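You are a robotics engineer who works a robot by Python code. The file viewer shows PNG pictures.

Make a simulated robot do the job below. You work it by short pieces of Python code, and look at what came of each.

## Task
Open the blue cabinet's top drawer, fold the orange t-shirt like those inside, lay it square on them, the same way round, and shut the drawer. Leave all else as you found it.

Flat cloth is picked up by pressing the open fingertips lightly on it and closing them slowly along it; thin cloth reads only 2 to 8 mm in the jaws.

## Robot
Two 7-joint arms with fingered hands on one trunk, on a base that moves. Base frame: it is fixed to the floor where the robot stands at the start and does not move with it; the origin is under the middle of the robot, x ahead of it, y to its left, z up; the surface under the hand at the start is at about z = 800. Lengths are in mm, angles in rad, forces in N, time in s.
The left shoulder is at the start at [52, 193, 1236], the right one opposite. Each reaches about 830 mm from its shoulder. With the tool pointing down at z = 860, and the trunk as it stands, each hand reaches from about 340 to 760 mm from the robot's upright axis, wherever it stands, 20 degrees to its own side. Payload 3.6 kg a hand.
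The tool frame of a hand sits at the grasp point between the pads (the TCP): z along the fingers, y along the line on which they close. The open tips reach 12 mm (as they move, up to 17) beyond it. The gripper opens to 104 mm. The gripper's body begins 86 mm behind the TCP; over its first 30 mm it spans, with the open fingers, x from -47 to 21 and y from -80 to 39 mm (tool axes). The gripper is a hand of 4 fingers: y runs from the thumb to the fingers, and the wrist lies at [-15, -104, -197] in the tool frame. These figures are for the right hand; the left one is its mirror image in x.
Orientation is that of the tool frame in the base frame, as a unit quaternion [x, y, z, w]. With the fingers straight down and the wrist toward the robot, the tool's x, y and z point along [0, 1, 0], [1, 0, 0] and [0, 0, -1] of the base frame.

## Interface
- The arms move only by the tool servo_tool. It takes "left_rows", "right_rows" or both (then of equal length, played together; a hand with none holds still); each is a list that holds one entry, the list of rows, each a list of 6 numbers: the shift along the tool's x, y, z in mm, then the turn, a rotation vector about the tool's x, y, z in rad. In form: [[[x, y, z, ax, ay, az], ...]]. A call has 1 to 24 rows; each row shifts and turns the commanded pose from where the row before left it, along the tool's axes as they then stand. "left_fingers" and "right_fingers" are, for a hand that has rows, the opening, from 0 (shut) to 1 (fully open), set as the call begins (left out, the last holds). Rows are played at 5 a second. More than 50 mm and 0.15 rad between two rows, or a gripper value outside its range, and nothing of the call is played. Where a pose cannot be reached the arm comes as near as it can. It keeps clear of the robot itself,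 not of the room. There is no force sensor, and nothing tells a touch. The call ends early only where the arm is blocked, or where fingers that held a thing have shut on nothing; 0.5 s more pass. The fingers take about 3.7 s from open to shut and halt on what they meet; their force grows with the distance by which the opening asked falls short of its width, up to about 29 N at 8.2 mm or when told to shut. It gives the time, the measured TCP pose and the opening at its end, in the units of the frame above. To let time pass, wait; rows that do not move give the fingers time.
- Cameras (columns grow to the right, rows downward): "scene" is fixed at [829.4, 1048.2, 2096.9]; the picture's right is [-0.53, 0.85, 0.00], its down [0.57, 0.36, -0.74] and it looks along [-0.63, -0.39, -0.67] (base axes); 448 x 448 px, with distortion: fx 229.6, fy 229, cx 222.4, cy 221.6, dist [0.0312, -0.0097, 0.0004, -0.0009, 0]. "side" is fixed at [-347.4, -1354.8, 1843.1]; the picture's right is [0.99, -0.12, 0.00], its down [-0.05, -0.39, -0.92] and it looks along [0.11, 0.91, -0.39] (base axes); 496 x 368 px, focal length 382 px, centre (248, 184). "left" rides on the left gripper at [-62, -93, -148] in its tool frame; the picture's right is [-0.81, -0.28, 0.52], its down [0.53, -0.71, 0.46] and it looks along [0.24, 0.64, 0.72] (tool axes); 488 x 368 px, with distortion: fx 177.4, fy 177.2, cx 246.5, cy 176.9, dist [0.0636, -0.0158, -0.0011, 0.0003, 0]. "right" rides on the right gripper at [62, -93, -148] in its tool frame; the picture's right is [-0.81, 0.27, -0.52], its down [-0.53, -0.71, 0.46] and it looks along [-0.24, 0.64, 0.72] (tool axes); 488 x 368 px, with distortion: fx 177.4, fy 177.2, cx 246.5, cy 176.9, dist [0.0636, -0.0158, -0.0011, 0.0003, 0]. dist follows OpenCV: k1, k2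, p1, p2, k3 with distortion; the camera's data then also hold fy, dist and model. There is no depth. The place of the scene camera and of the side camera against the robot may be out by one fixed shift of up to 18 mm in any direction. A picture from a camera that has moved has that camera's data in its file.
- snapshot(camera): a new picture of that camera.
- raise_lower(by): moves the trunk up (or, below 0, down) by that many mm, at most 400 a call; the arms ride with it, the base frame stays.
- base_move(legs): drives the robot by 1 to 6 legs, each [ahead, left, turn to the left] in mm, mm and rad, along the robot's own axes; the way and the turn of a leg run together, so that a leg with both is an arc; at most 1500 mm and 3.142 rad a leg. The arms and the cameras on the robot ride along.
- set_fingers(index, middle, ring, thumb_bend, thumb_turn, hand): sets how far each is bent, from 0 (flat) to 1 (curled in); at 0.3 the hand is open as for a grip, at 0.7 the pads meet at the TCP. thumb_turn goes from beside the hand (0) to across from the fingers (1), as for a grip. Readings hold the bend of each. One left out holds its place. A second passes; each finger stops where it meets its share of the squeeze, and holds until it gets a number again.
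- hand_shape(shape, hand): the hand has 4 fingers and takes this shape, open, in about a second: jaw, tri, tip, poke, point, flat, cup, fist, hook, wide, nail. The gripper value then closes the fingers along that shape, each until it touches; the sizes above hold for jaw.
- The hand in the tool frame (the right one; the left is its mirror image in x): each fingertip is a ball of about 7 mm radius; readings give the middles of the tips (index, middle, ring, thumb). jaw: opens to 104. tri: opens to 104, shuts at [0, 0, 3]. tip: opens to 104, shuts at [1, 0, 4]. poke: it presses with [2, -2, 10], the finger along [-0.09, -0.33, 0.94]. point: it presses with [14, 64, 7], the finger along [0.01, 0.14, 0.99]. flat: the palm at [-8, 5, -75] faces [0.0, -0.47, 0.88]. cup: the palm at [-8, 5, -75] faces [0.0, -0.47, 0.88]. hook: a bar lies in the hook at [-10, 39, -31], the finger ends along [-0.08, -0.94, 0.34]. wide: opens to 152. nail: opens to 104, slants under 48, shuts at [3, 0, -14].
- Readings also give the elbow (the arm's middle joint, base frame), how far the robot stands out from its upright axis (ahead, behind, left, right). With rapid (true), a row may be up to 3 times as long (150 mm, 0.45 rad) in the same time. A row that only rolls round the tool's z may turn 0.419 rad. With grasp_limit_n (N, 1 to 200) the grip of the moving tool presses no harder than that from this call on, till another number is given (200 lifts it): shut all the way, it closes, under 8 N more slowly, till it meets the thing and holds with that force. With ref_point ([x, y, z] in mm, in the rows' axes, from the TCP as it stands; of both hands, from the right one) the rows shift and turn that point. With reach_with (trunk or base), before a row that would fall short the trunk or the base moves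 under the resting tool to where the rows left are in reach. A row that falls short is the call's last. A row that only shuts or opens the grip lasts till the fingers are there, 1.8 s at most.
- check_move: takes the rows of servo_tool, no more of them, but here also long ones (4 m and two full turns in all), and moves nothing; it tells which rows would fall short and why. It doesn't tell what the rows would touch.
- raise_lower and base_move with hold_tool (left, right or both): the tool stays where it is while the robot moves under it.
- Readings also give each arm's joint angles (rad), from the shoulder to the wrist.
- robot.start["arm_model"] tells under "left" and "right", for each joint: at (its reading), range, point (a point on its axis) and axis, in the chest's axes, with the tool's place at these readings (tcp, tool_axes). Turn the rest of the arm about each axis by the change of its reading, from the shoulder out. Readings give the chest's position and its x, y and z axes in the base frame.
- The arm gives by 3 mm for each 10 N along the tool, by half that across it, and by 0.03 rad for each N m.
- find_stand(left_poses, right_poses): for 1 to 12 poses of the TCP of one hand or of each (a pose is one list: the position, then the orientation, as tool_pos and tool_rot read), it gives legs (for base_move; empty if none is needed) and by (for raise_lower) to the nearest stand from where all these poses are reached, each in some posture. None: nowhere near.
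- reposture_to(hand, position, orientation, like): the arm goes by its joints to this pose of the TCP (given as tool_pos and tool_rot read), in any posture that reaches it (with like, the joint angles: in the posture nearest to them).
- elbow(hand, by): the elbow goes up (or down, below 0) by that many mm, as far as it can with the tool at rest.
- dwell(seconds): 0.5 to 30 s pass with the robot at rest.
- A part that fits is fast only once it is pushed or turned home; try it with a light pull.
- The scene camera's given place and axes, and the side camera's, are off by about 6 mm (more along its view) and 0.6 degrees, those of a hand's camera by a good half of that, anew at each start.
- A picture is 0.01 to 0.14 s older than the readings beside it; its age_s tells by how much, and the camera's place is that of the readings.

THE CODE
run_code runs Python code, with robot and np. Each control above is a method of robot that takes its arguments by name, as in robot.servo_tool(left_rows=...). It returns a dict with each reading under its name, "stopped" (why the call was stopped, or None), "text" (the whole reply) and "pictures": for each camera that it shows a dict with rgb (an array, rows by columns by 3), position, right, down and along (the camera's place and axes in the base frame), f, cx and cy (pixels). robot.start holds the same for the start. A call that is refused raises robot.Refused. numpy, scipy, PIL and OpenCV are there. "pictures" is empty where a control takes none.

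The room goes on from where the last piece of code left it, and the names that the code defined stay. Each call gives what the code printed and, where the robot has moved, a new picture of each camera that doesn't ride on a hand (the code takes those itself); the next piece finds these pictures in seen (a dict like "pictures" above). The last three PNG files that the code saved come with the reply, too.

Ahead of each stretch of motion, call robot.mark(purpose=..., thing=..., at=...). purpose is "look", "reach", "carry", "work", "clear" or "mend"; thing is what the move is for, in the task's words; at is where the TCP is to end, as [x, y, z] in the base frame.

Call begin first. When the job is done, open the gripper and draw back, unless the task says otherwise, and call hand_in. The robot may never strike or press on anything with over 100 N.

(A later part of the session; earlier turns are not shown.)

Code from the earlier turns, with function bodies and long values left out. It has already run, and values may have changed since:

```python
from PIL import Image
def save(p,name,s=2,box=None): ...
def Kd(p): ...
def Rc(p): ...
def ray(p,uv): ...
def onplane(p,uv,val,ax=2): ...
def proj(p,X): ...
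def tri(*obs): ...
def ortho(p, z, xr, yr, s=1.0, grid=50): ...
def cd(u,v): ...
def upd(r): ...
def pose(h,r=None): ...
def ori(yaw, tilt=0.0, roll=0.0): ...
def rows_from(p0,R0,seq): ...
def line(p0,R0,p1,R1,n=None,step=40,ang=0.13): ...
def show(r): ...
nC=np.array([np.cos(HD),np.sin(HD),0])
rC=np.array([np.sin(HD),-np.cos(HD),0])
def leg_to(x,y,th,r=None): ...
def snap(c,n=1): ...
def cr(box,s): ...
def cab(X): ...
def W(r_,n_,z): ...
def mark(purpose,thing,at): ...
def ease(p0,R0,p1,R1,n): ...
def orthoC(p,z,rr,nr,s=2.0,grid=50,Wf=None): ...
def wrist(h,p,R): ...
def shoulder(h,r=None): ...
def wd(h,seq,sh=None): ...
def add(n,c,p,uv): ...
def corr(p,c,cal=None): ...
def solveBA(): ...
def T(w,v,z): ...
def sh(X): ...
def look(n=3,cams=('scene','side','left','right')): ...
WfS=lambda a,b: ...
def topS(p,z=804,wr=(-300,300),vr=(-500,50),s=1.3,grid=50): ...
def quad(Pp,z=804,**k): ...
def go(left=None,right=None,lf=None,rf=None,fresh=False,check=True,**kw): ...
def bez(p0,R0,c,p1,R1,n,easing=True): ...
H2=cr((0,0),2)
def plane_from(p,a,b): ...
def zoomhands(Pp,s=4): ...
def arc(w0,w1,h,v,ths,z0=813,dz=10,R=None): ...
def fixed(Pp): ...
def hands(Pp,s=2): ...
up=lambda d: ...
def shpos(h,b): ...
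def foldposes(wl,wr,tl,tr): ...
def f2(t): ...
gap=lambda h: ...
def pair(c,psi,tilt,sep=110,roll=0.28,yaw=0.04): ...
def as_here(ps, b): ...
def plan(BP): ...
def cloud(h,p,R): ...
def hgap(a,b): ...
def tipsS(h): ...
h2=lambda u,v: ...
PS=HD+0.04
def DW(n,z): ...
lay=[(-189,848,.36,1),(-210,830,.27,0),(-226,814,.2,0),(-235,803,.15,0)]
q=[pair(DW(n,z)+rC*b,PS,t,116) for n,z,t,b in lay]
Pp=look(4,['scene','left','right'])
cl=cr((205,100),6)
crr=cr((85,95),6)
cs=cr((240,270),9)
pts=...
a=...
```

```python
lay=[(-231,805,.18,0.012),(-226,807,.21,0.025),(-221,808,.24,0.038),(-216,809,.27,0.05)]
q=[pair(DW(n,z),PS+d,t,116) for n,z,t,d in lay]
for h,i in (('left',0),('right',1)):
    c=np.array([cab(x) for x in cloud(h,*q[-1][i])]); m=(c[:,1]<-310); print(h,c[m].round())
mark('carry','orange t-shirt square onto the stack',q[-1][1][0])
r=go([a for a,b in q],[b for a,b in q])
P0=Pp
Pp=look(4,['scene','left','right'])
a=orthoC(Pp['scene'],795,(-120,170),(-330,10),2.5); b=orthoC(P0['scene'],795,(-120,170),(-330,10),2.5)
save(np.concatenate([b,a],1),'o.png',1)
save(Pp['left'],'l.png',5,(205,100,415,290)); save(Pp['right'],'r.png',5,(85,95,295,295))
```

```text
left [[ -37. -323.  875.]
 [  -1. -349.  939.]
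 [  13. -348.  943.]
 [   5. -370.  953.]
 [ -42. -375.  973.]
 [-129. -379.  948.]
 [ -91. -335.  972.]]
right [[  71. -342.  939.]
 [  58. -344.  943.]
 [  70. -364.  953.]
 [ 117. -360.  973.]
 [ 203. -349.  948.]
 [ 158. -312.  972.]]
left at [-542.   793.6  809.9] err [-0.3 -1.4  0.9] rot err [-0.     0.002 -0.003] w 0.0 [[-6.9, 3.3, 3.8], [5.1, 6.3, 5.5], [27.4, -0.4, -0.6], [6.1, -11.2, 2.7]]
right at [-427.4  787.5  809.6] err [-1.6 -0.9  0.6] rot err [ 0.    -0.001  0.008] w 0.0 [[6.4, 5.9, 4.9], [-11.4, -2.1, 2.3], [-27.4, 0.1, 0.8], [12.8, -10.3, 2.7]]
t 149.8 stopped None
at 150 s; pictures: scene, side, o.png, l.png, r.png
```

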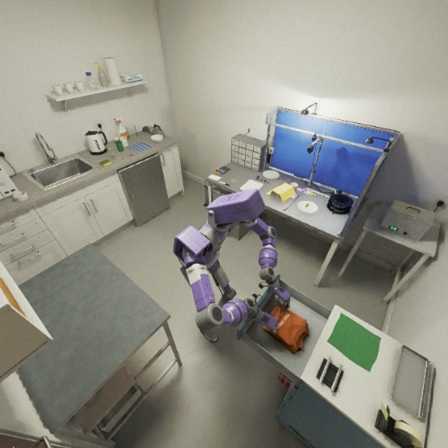

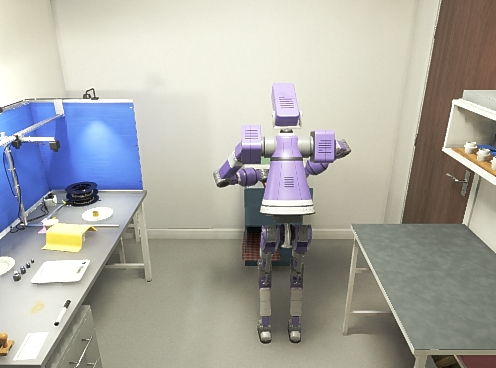

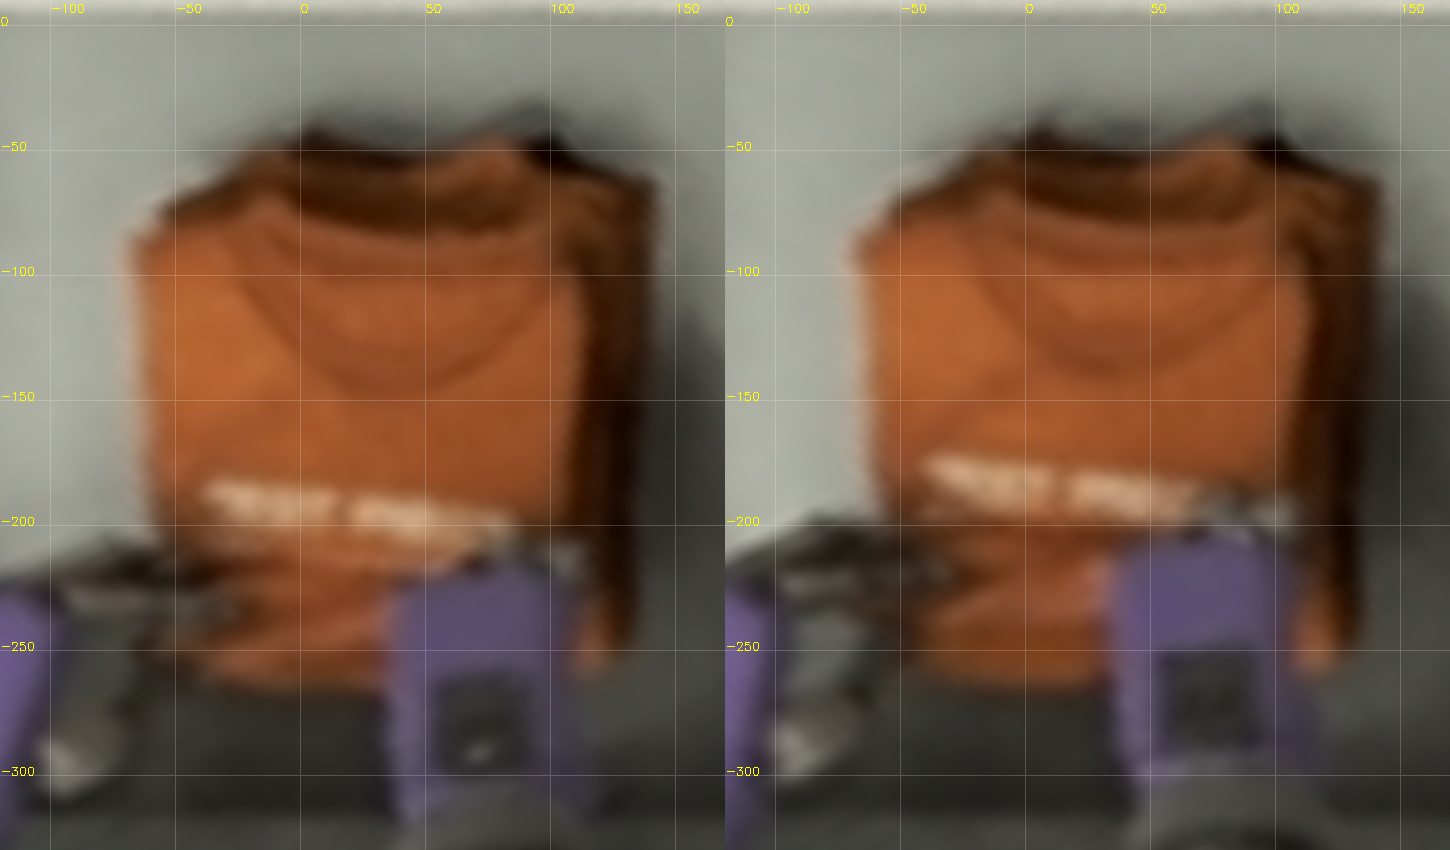

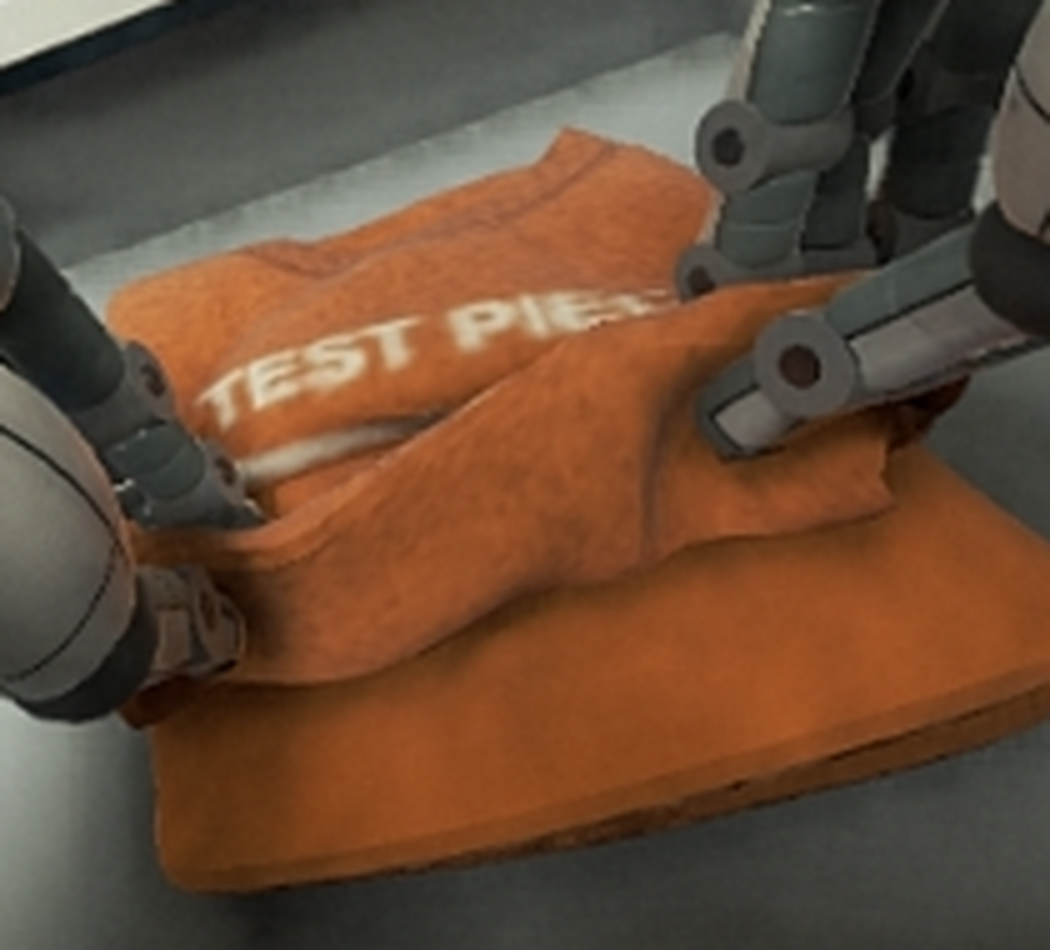

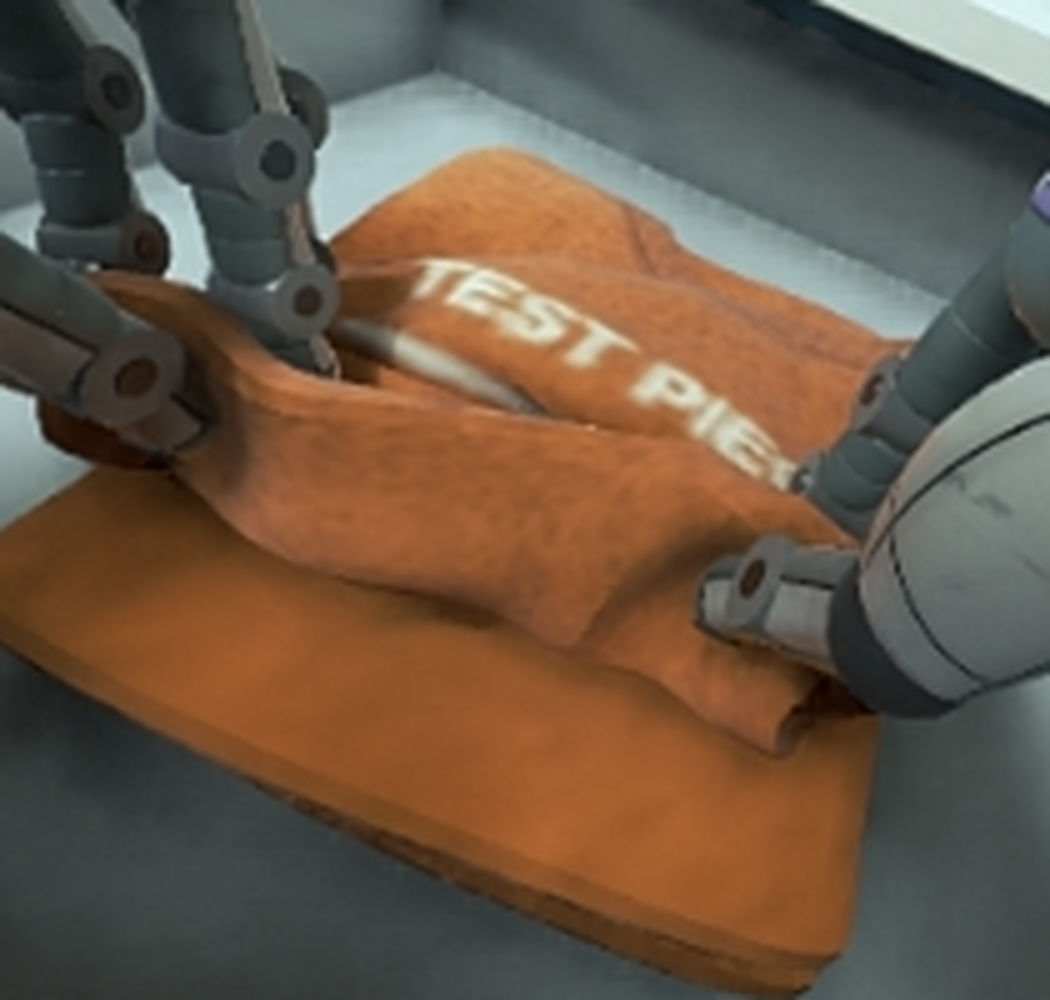

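```python
lay=[(-208,826,.33,0.05,0),(-188,853,.41,0.04,0),(-160,885,.49,0.03,0),(-130,917,.57,0.02,0),(-101,946,.64,0.01,-1),(-75,968,.69,0,-1),(-54,981,.72,0,-2),(-40,985,.72,0,-2),(-34,984,.72,0,-2)]
q=[pair(DW(n,z)+rC*b,PS+d,t,116) for n,z,t,d,b in lay]
mark('mend','orange t-shirt, to lay it square on the stack',q[-1][1][0])
r=go([a for a,b in q],[b for a,b in q])
Pp=look(3,['scene','left','right'])
save(Pp['scene'],'a.png',10,(250,280,345,375))
hands(Pp)
```

```text
left at [-524.2  979.   984.1] err [-0.  -0.3  0.1] rot err [-0.001 -0.002  0.   ] w 0.0 [[-6.9, 3.3, 3.8], [5.1, 6.3, 5.5], [27.0, -0.8, -1.6], [6.1, -11.2, 2.7]]
right at [-410.   966.8  984.3] err [-1.1 -0.1  0.3] rot err [ 0.001 -0.002  0.003] w 0.0 [[5.7, 7.2, 4.9], [-11.8, -2.5, 3.1], [-27.4, 0.1, 0.8], [12.8, -10.3, 2.7]]
t 152.0 stopped None
at 153 s; pictures: scene, side, a.png, hands.png
```

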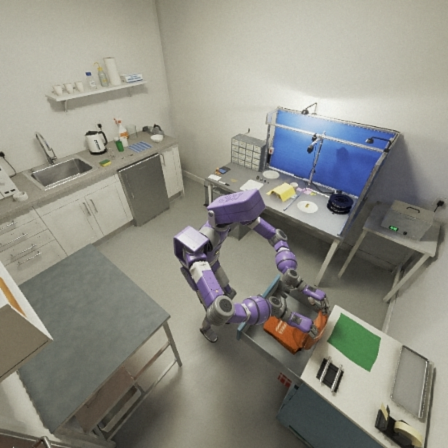

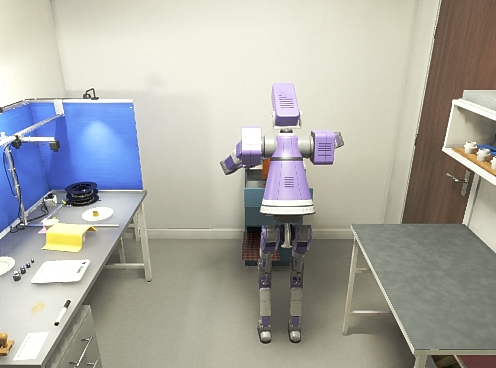

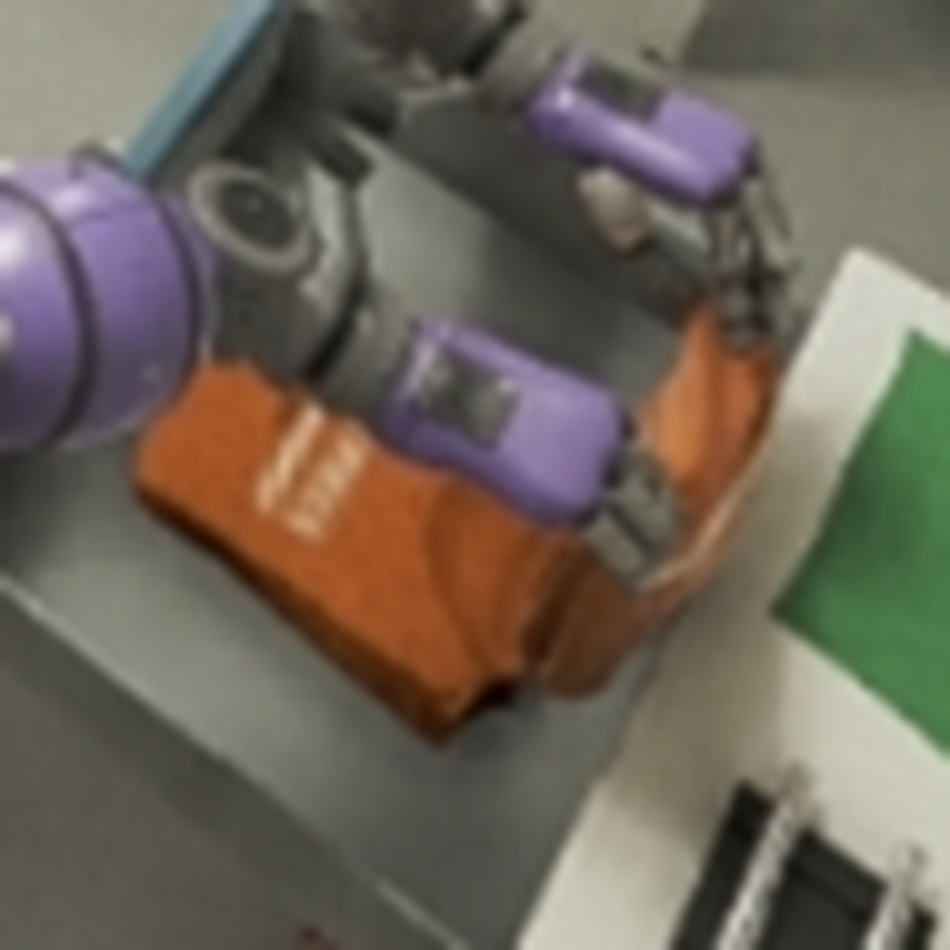

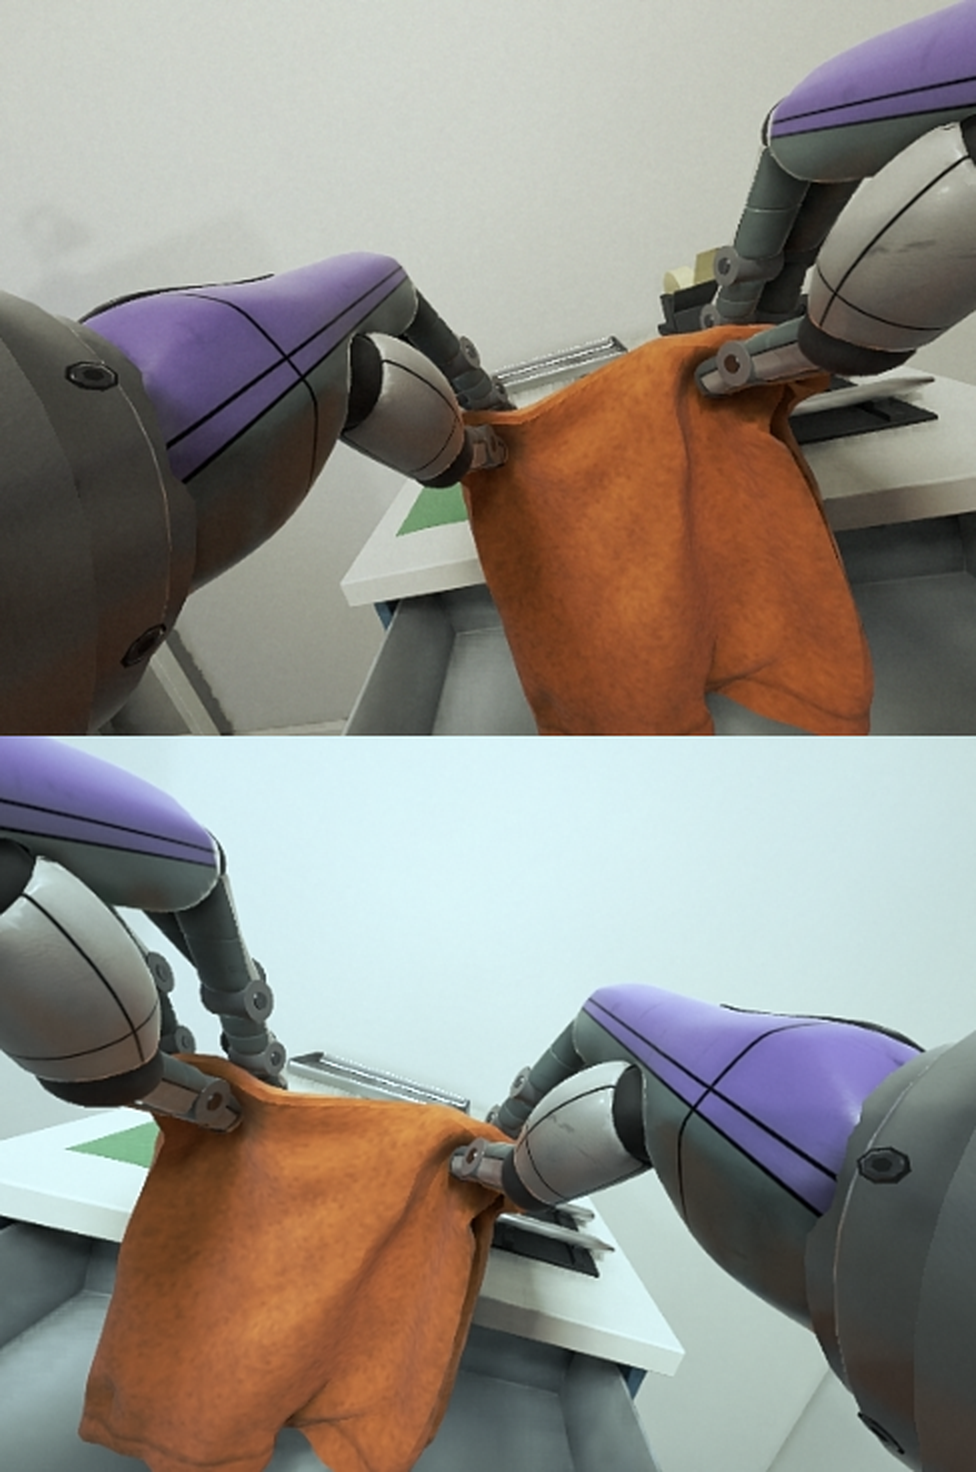

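```python
X,e=tri((Pp['left'],H2(710,692)),(Pp['right'],h2(292,1425))); print('notch',cab(X),e)
cs=cr((250,280),10)
for z in (780,800,820): print(z,cab(onplane(Pp['scene'],cs(565,692),z,2)),cab(onplane(Pp['scene'],cs(520,660),z,2)))
for n in (-20,-35,-50,-65):
    out=[]
    for cam,uv in (('right',h2(80,1435)),('left',H2(872,700)),('right',h2(410,1468))):
        o,v=ray(Pp[cam],uv); t=(n-cab(o)[1])/(v@nC); out.append(cab(o+v*t))
    print(n,out)
X,e=tri((Pp['left'],H2(545,700)),(Pp['right'],h2(105,1385))); print('spot',cab(X),e)
save(orthoC(Pp['scene'],770,(-120,170),(-330,10),2.5),'o.png',1)
```

```text
notch [ 16.6 -50.  830.8] [1.2, 1.2]
780 [ 68.7 -23.1 780. ] [ 69.  -47.9 780. ]
800 [ 78.2 -24.1 800. ] [ 78.5 -48.5 800. ]
820 [ 87.7 -25.  820. ] [ 88.  -49.1 820. ]
-20 [array([-96. , -20. , 756.2]), array([ 98.5, -20. , 771.2]), array([ 87.5, -20. , 773.2])]
-35 [array([-84.6, -35. , 781.1]), array([ 90.5, -35. , 794.3]), array([ 83.3, -35. , 796.6])]
-50 [array([-73.2, -50. , 805.9]), array([ 82.5, -50. , 817.4]), array([ 79. , -50. , 820.1])]
-65 [array([-61.8, -65. , 830.8]), array([ 74.5, -65. , 840.5]), array([ 74.8, -65. , 843.5])]
spot [-60.3 -59.7 848.8] [1.4, 1.4]
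at 153 s; pictures: o.png
```

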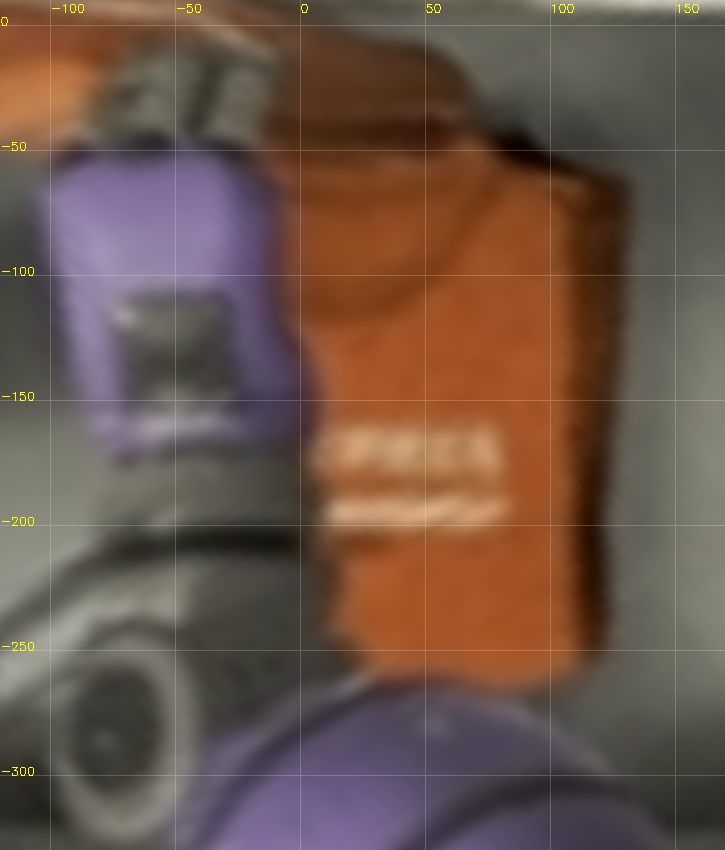

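```python
lay=[(-38,968,.72,0,-1),(-52,951,.7,0.0,0),(-77,932,.66,0.01,0),(-106,911,.6,0.02,0),(-135,888,.53,0.035,0),(-161,866,.47,0.05,0),(-180,848,.42,0.06,0),(-190,838,.40,0.065,0)]
q=[pair(DW(n,z)+rC*b,PS+d,t,116) for n,z,t,d,b in lay]
mark('carry','orange t-shirt square onto the stack',q[-1][1][0])
r=go([a for a,b in q],[b for a,b in q])
Pp=look(4,['scene','left','right'])
a=orthoC(Pp['scene'],795,(-120,170),(-330,10),2.5)
save(np.concatenate([a,np.array(Image.fromarray(Pp['scene']['rgb'].astype(np.uint8)).crop((250,280,335,365)).resize((850,850),Image.LANCZOS))],1),'o.png',1)
save(Pp['left'],'l.png',5,(205,120,445,340)); save(Pp['right'],'r.png',5,(55,120,295,340))
```

```text
left at [-539.2  818.7  837.7] err [-0.2 -1.2 -0.3] rot err [-0.002 -0.004 -0.001] w 0.0 [[-6.9, 3.3, 3.8], [5.1, 6.3, 5.5], [27.0, -0.8, -1.6], [6.1, -11.2, 2.7]]
right at [-424.   815.8  838.9] err [-1.   0.7  0.9] rot err [0.007 0.001 0.003] w 0.0 [[6.4, 5.9, 5.1], [-11.0, -2.2, 2.1], [-27.4, 0.1, 0.8], [12.8, -10.3, 2.7]]
t 155.3 stopped None
at 156 s; pictures: scene, side, o.png, l.png, r.png
```

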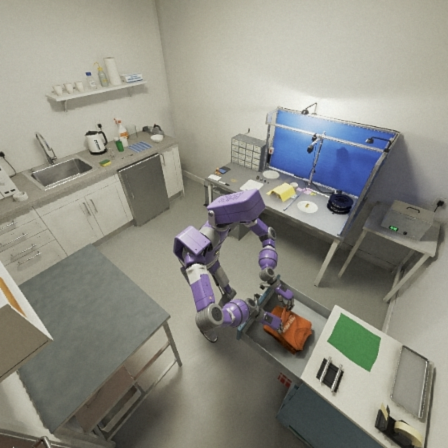

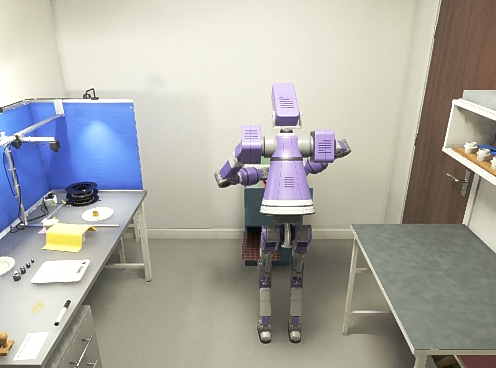

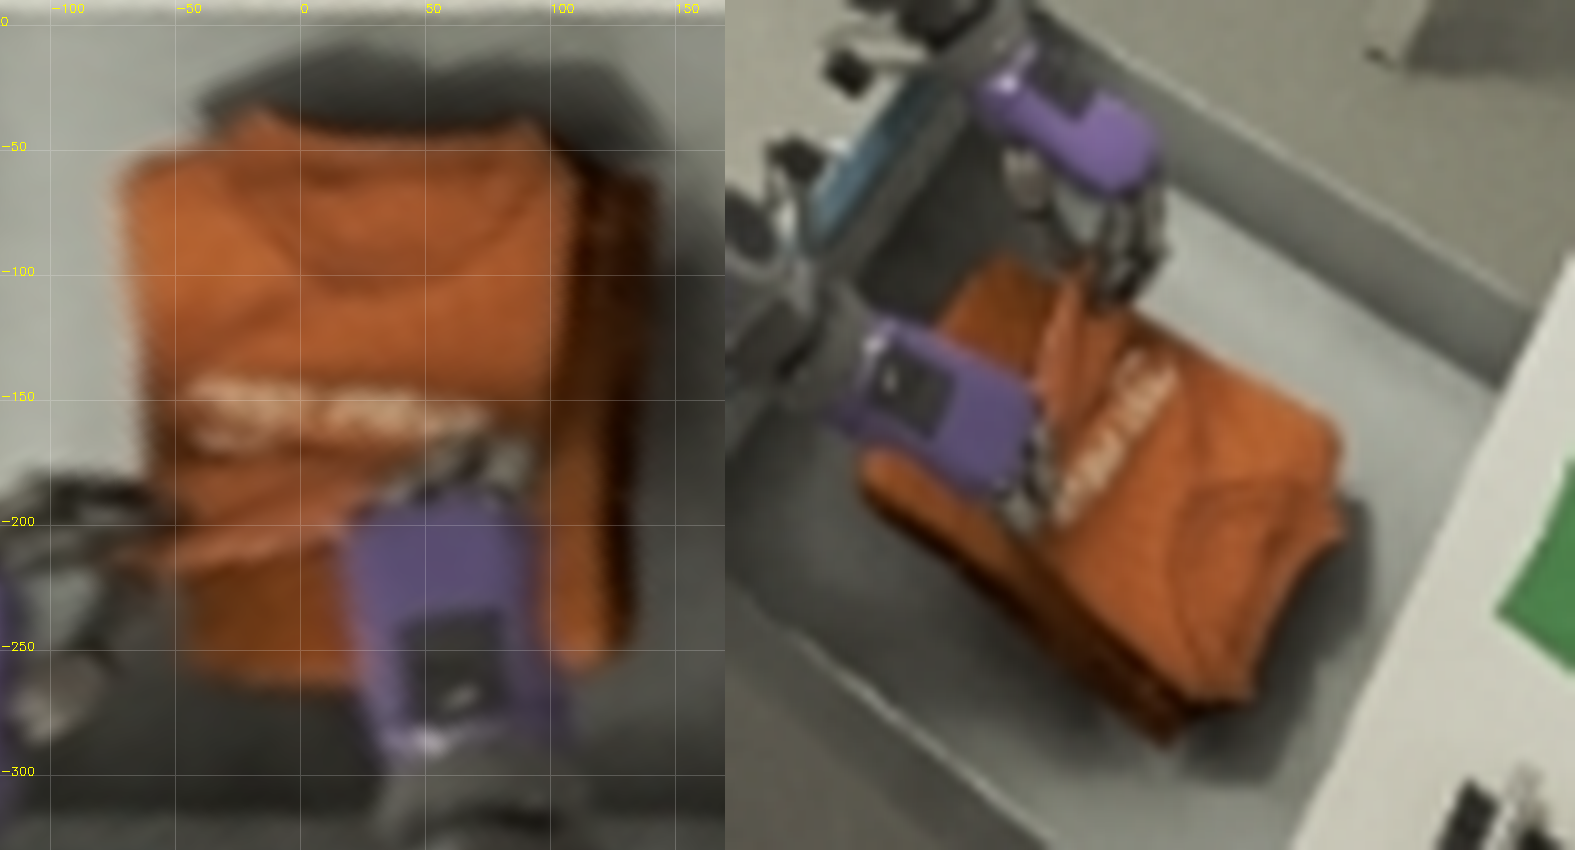

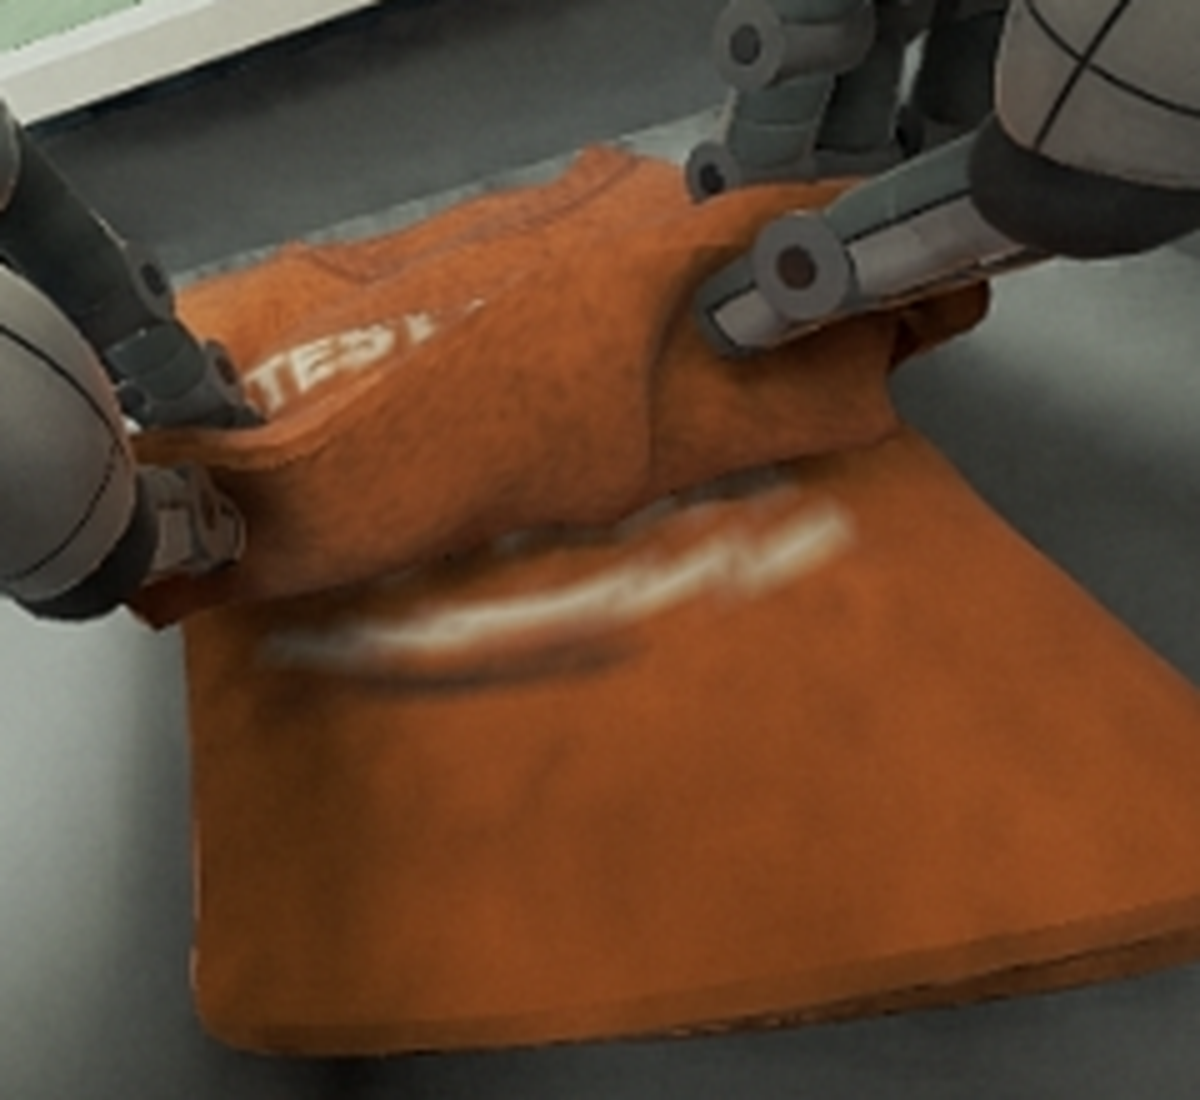

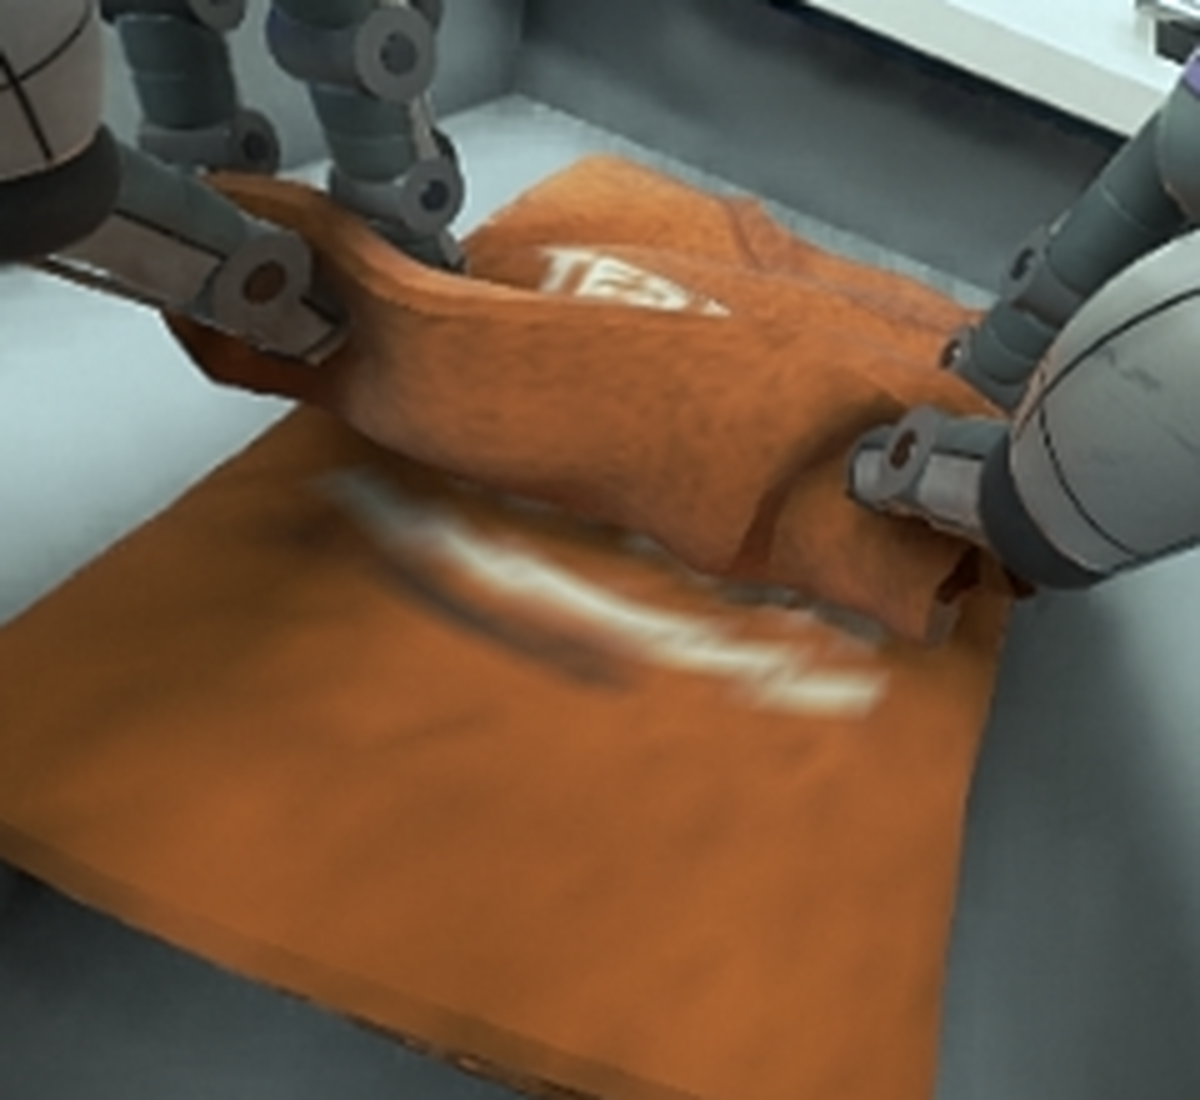

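```python
lay=[(-195,832,.38,0.065,0),(-199,826,.36,0.065,0)]
q=[pair(DW(n,z)+rC*b,PS+d,t,116) for n,z,t,d,b in lay]
mark('carry','orange t-shirt square onto the stack',q[-1][1][0])
r=go([a for a,b in q],[b for a,b in q])
ns=[-199,-200,-202,-204.5,-207,-210,-213,-216,-219,-222,-225,-227]
lay=[(n,826+max(0,i-6)*0.6,.36-0.009*i,0.065,0) for i,n in enumerate(ns)]
q=[pair(DW(n,z)+rC*b,PS+d,t,116) for n,z,t,d,b in lay]
for h,i in (('left',0),('right',1)):
    c=np.array([cab(x) for x in cloud(h,*q[-1][i])]); m=(c[:,1]<-300); print(h,c[m].round().tolist())
mark('clear','orange t-shirt',q[-1][1][0])
r=go([a for a,b in q],[b for a,b in q],0.65,0.65)
Pp=look(4,['scene','left','right'])
a=orthoC(Pp['scene'],795,(-120,170),(-330,10),2.5)
save(np.concatenate([a,np.array(Image.fromarray(Pp['scene']['rgb'].astype(np.uint8)).crop((250,280,335,365)).resize((850,850),Image.LANCZOS))],1),'o.png',1)
save(Pp['left'],'l.png',5,(205,100,445,320)); save(Pp['right'],'r.png',5,(55,100,295,320))
```

```text
left at [-540.3  810.5  825.8] err [-0.4 -0.5 -0.2] rot err [0.    0.006 0.005] w 0.0 [[-6.9, 3.3, 3.8], [5.1, 6.3, 5.5], [27.0, -0.8, -1.6], [6.1, -11.2, 2.7]]
right at [-424.7  807.3  826.7] err [-0.8  1.2  0.7] rot err [0.003 0.001 0.001] w 0.0 [[6.4, 5.9, 5.1], [-11.0, -2.2, 2.1], [-27.4, 0.1, 0.8], [12.8, -10.3, 2.7]]
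t 156.5 stopped None
left [[-113.0, -318.0, 955.0], [-96.0, -321.0, 894.0], [-80.0, -316.0, 964.0], [-62.0, -319.0, 904.0], [-48.0, -314.0, 973.0], [-30.0, -317.0, 913.0], [-36.0, -334.0, 896.0], [2.0, -359.0, 960.0], [15.0, -358.0, 964.0], [7.0, -380.0, 974.0], [-40.0, -385.0, 994.0], [-126.0, -391.0, 970.0], [-89.0, -346.0, 993.0]]
right [[96.0, -304.0, 913.0], [105.0, -319.0, 896.0], [74.0, -352.0, 960.0], [61.0, -353.0, 964.0], [73.0, -373.0, 974.0], [120.0, -368.0, 994.0], [206.0, -356.0, 970.0], [160.0, -320.0, 993.0]]
left at [-543.6  783.1  829.3] err [-0.8 -0.   0.3] rot err [ 0.003 -0.003  0.004] w 67.2 [[-5.9, 41.4, 4.0], [11.2, 41.0, 3.8], [28.4, 40.7, 0.5], [0.2, -42.2, 2.6]]
right at [-427.6  778.3  828.7] err [-0.7  0.  -0.3] rot err [ 0.001 -0.001  0.006] w 69.0 [[6.0, 41.4, 4.3], [-10.6, 41.4, 3.8], [-28.1, 42.2, 0.1], [-0.2, -42.5, 2.3]]
t 160.5 stopped None
at 161 s; pictures: scene, side, o.png, l.png, r.png
```

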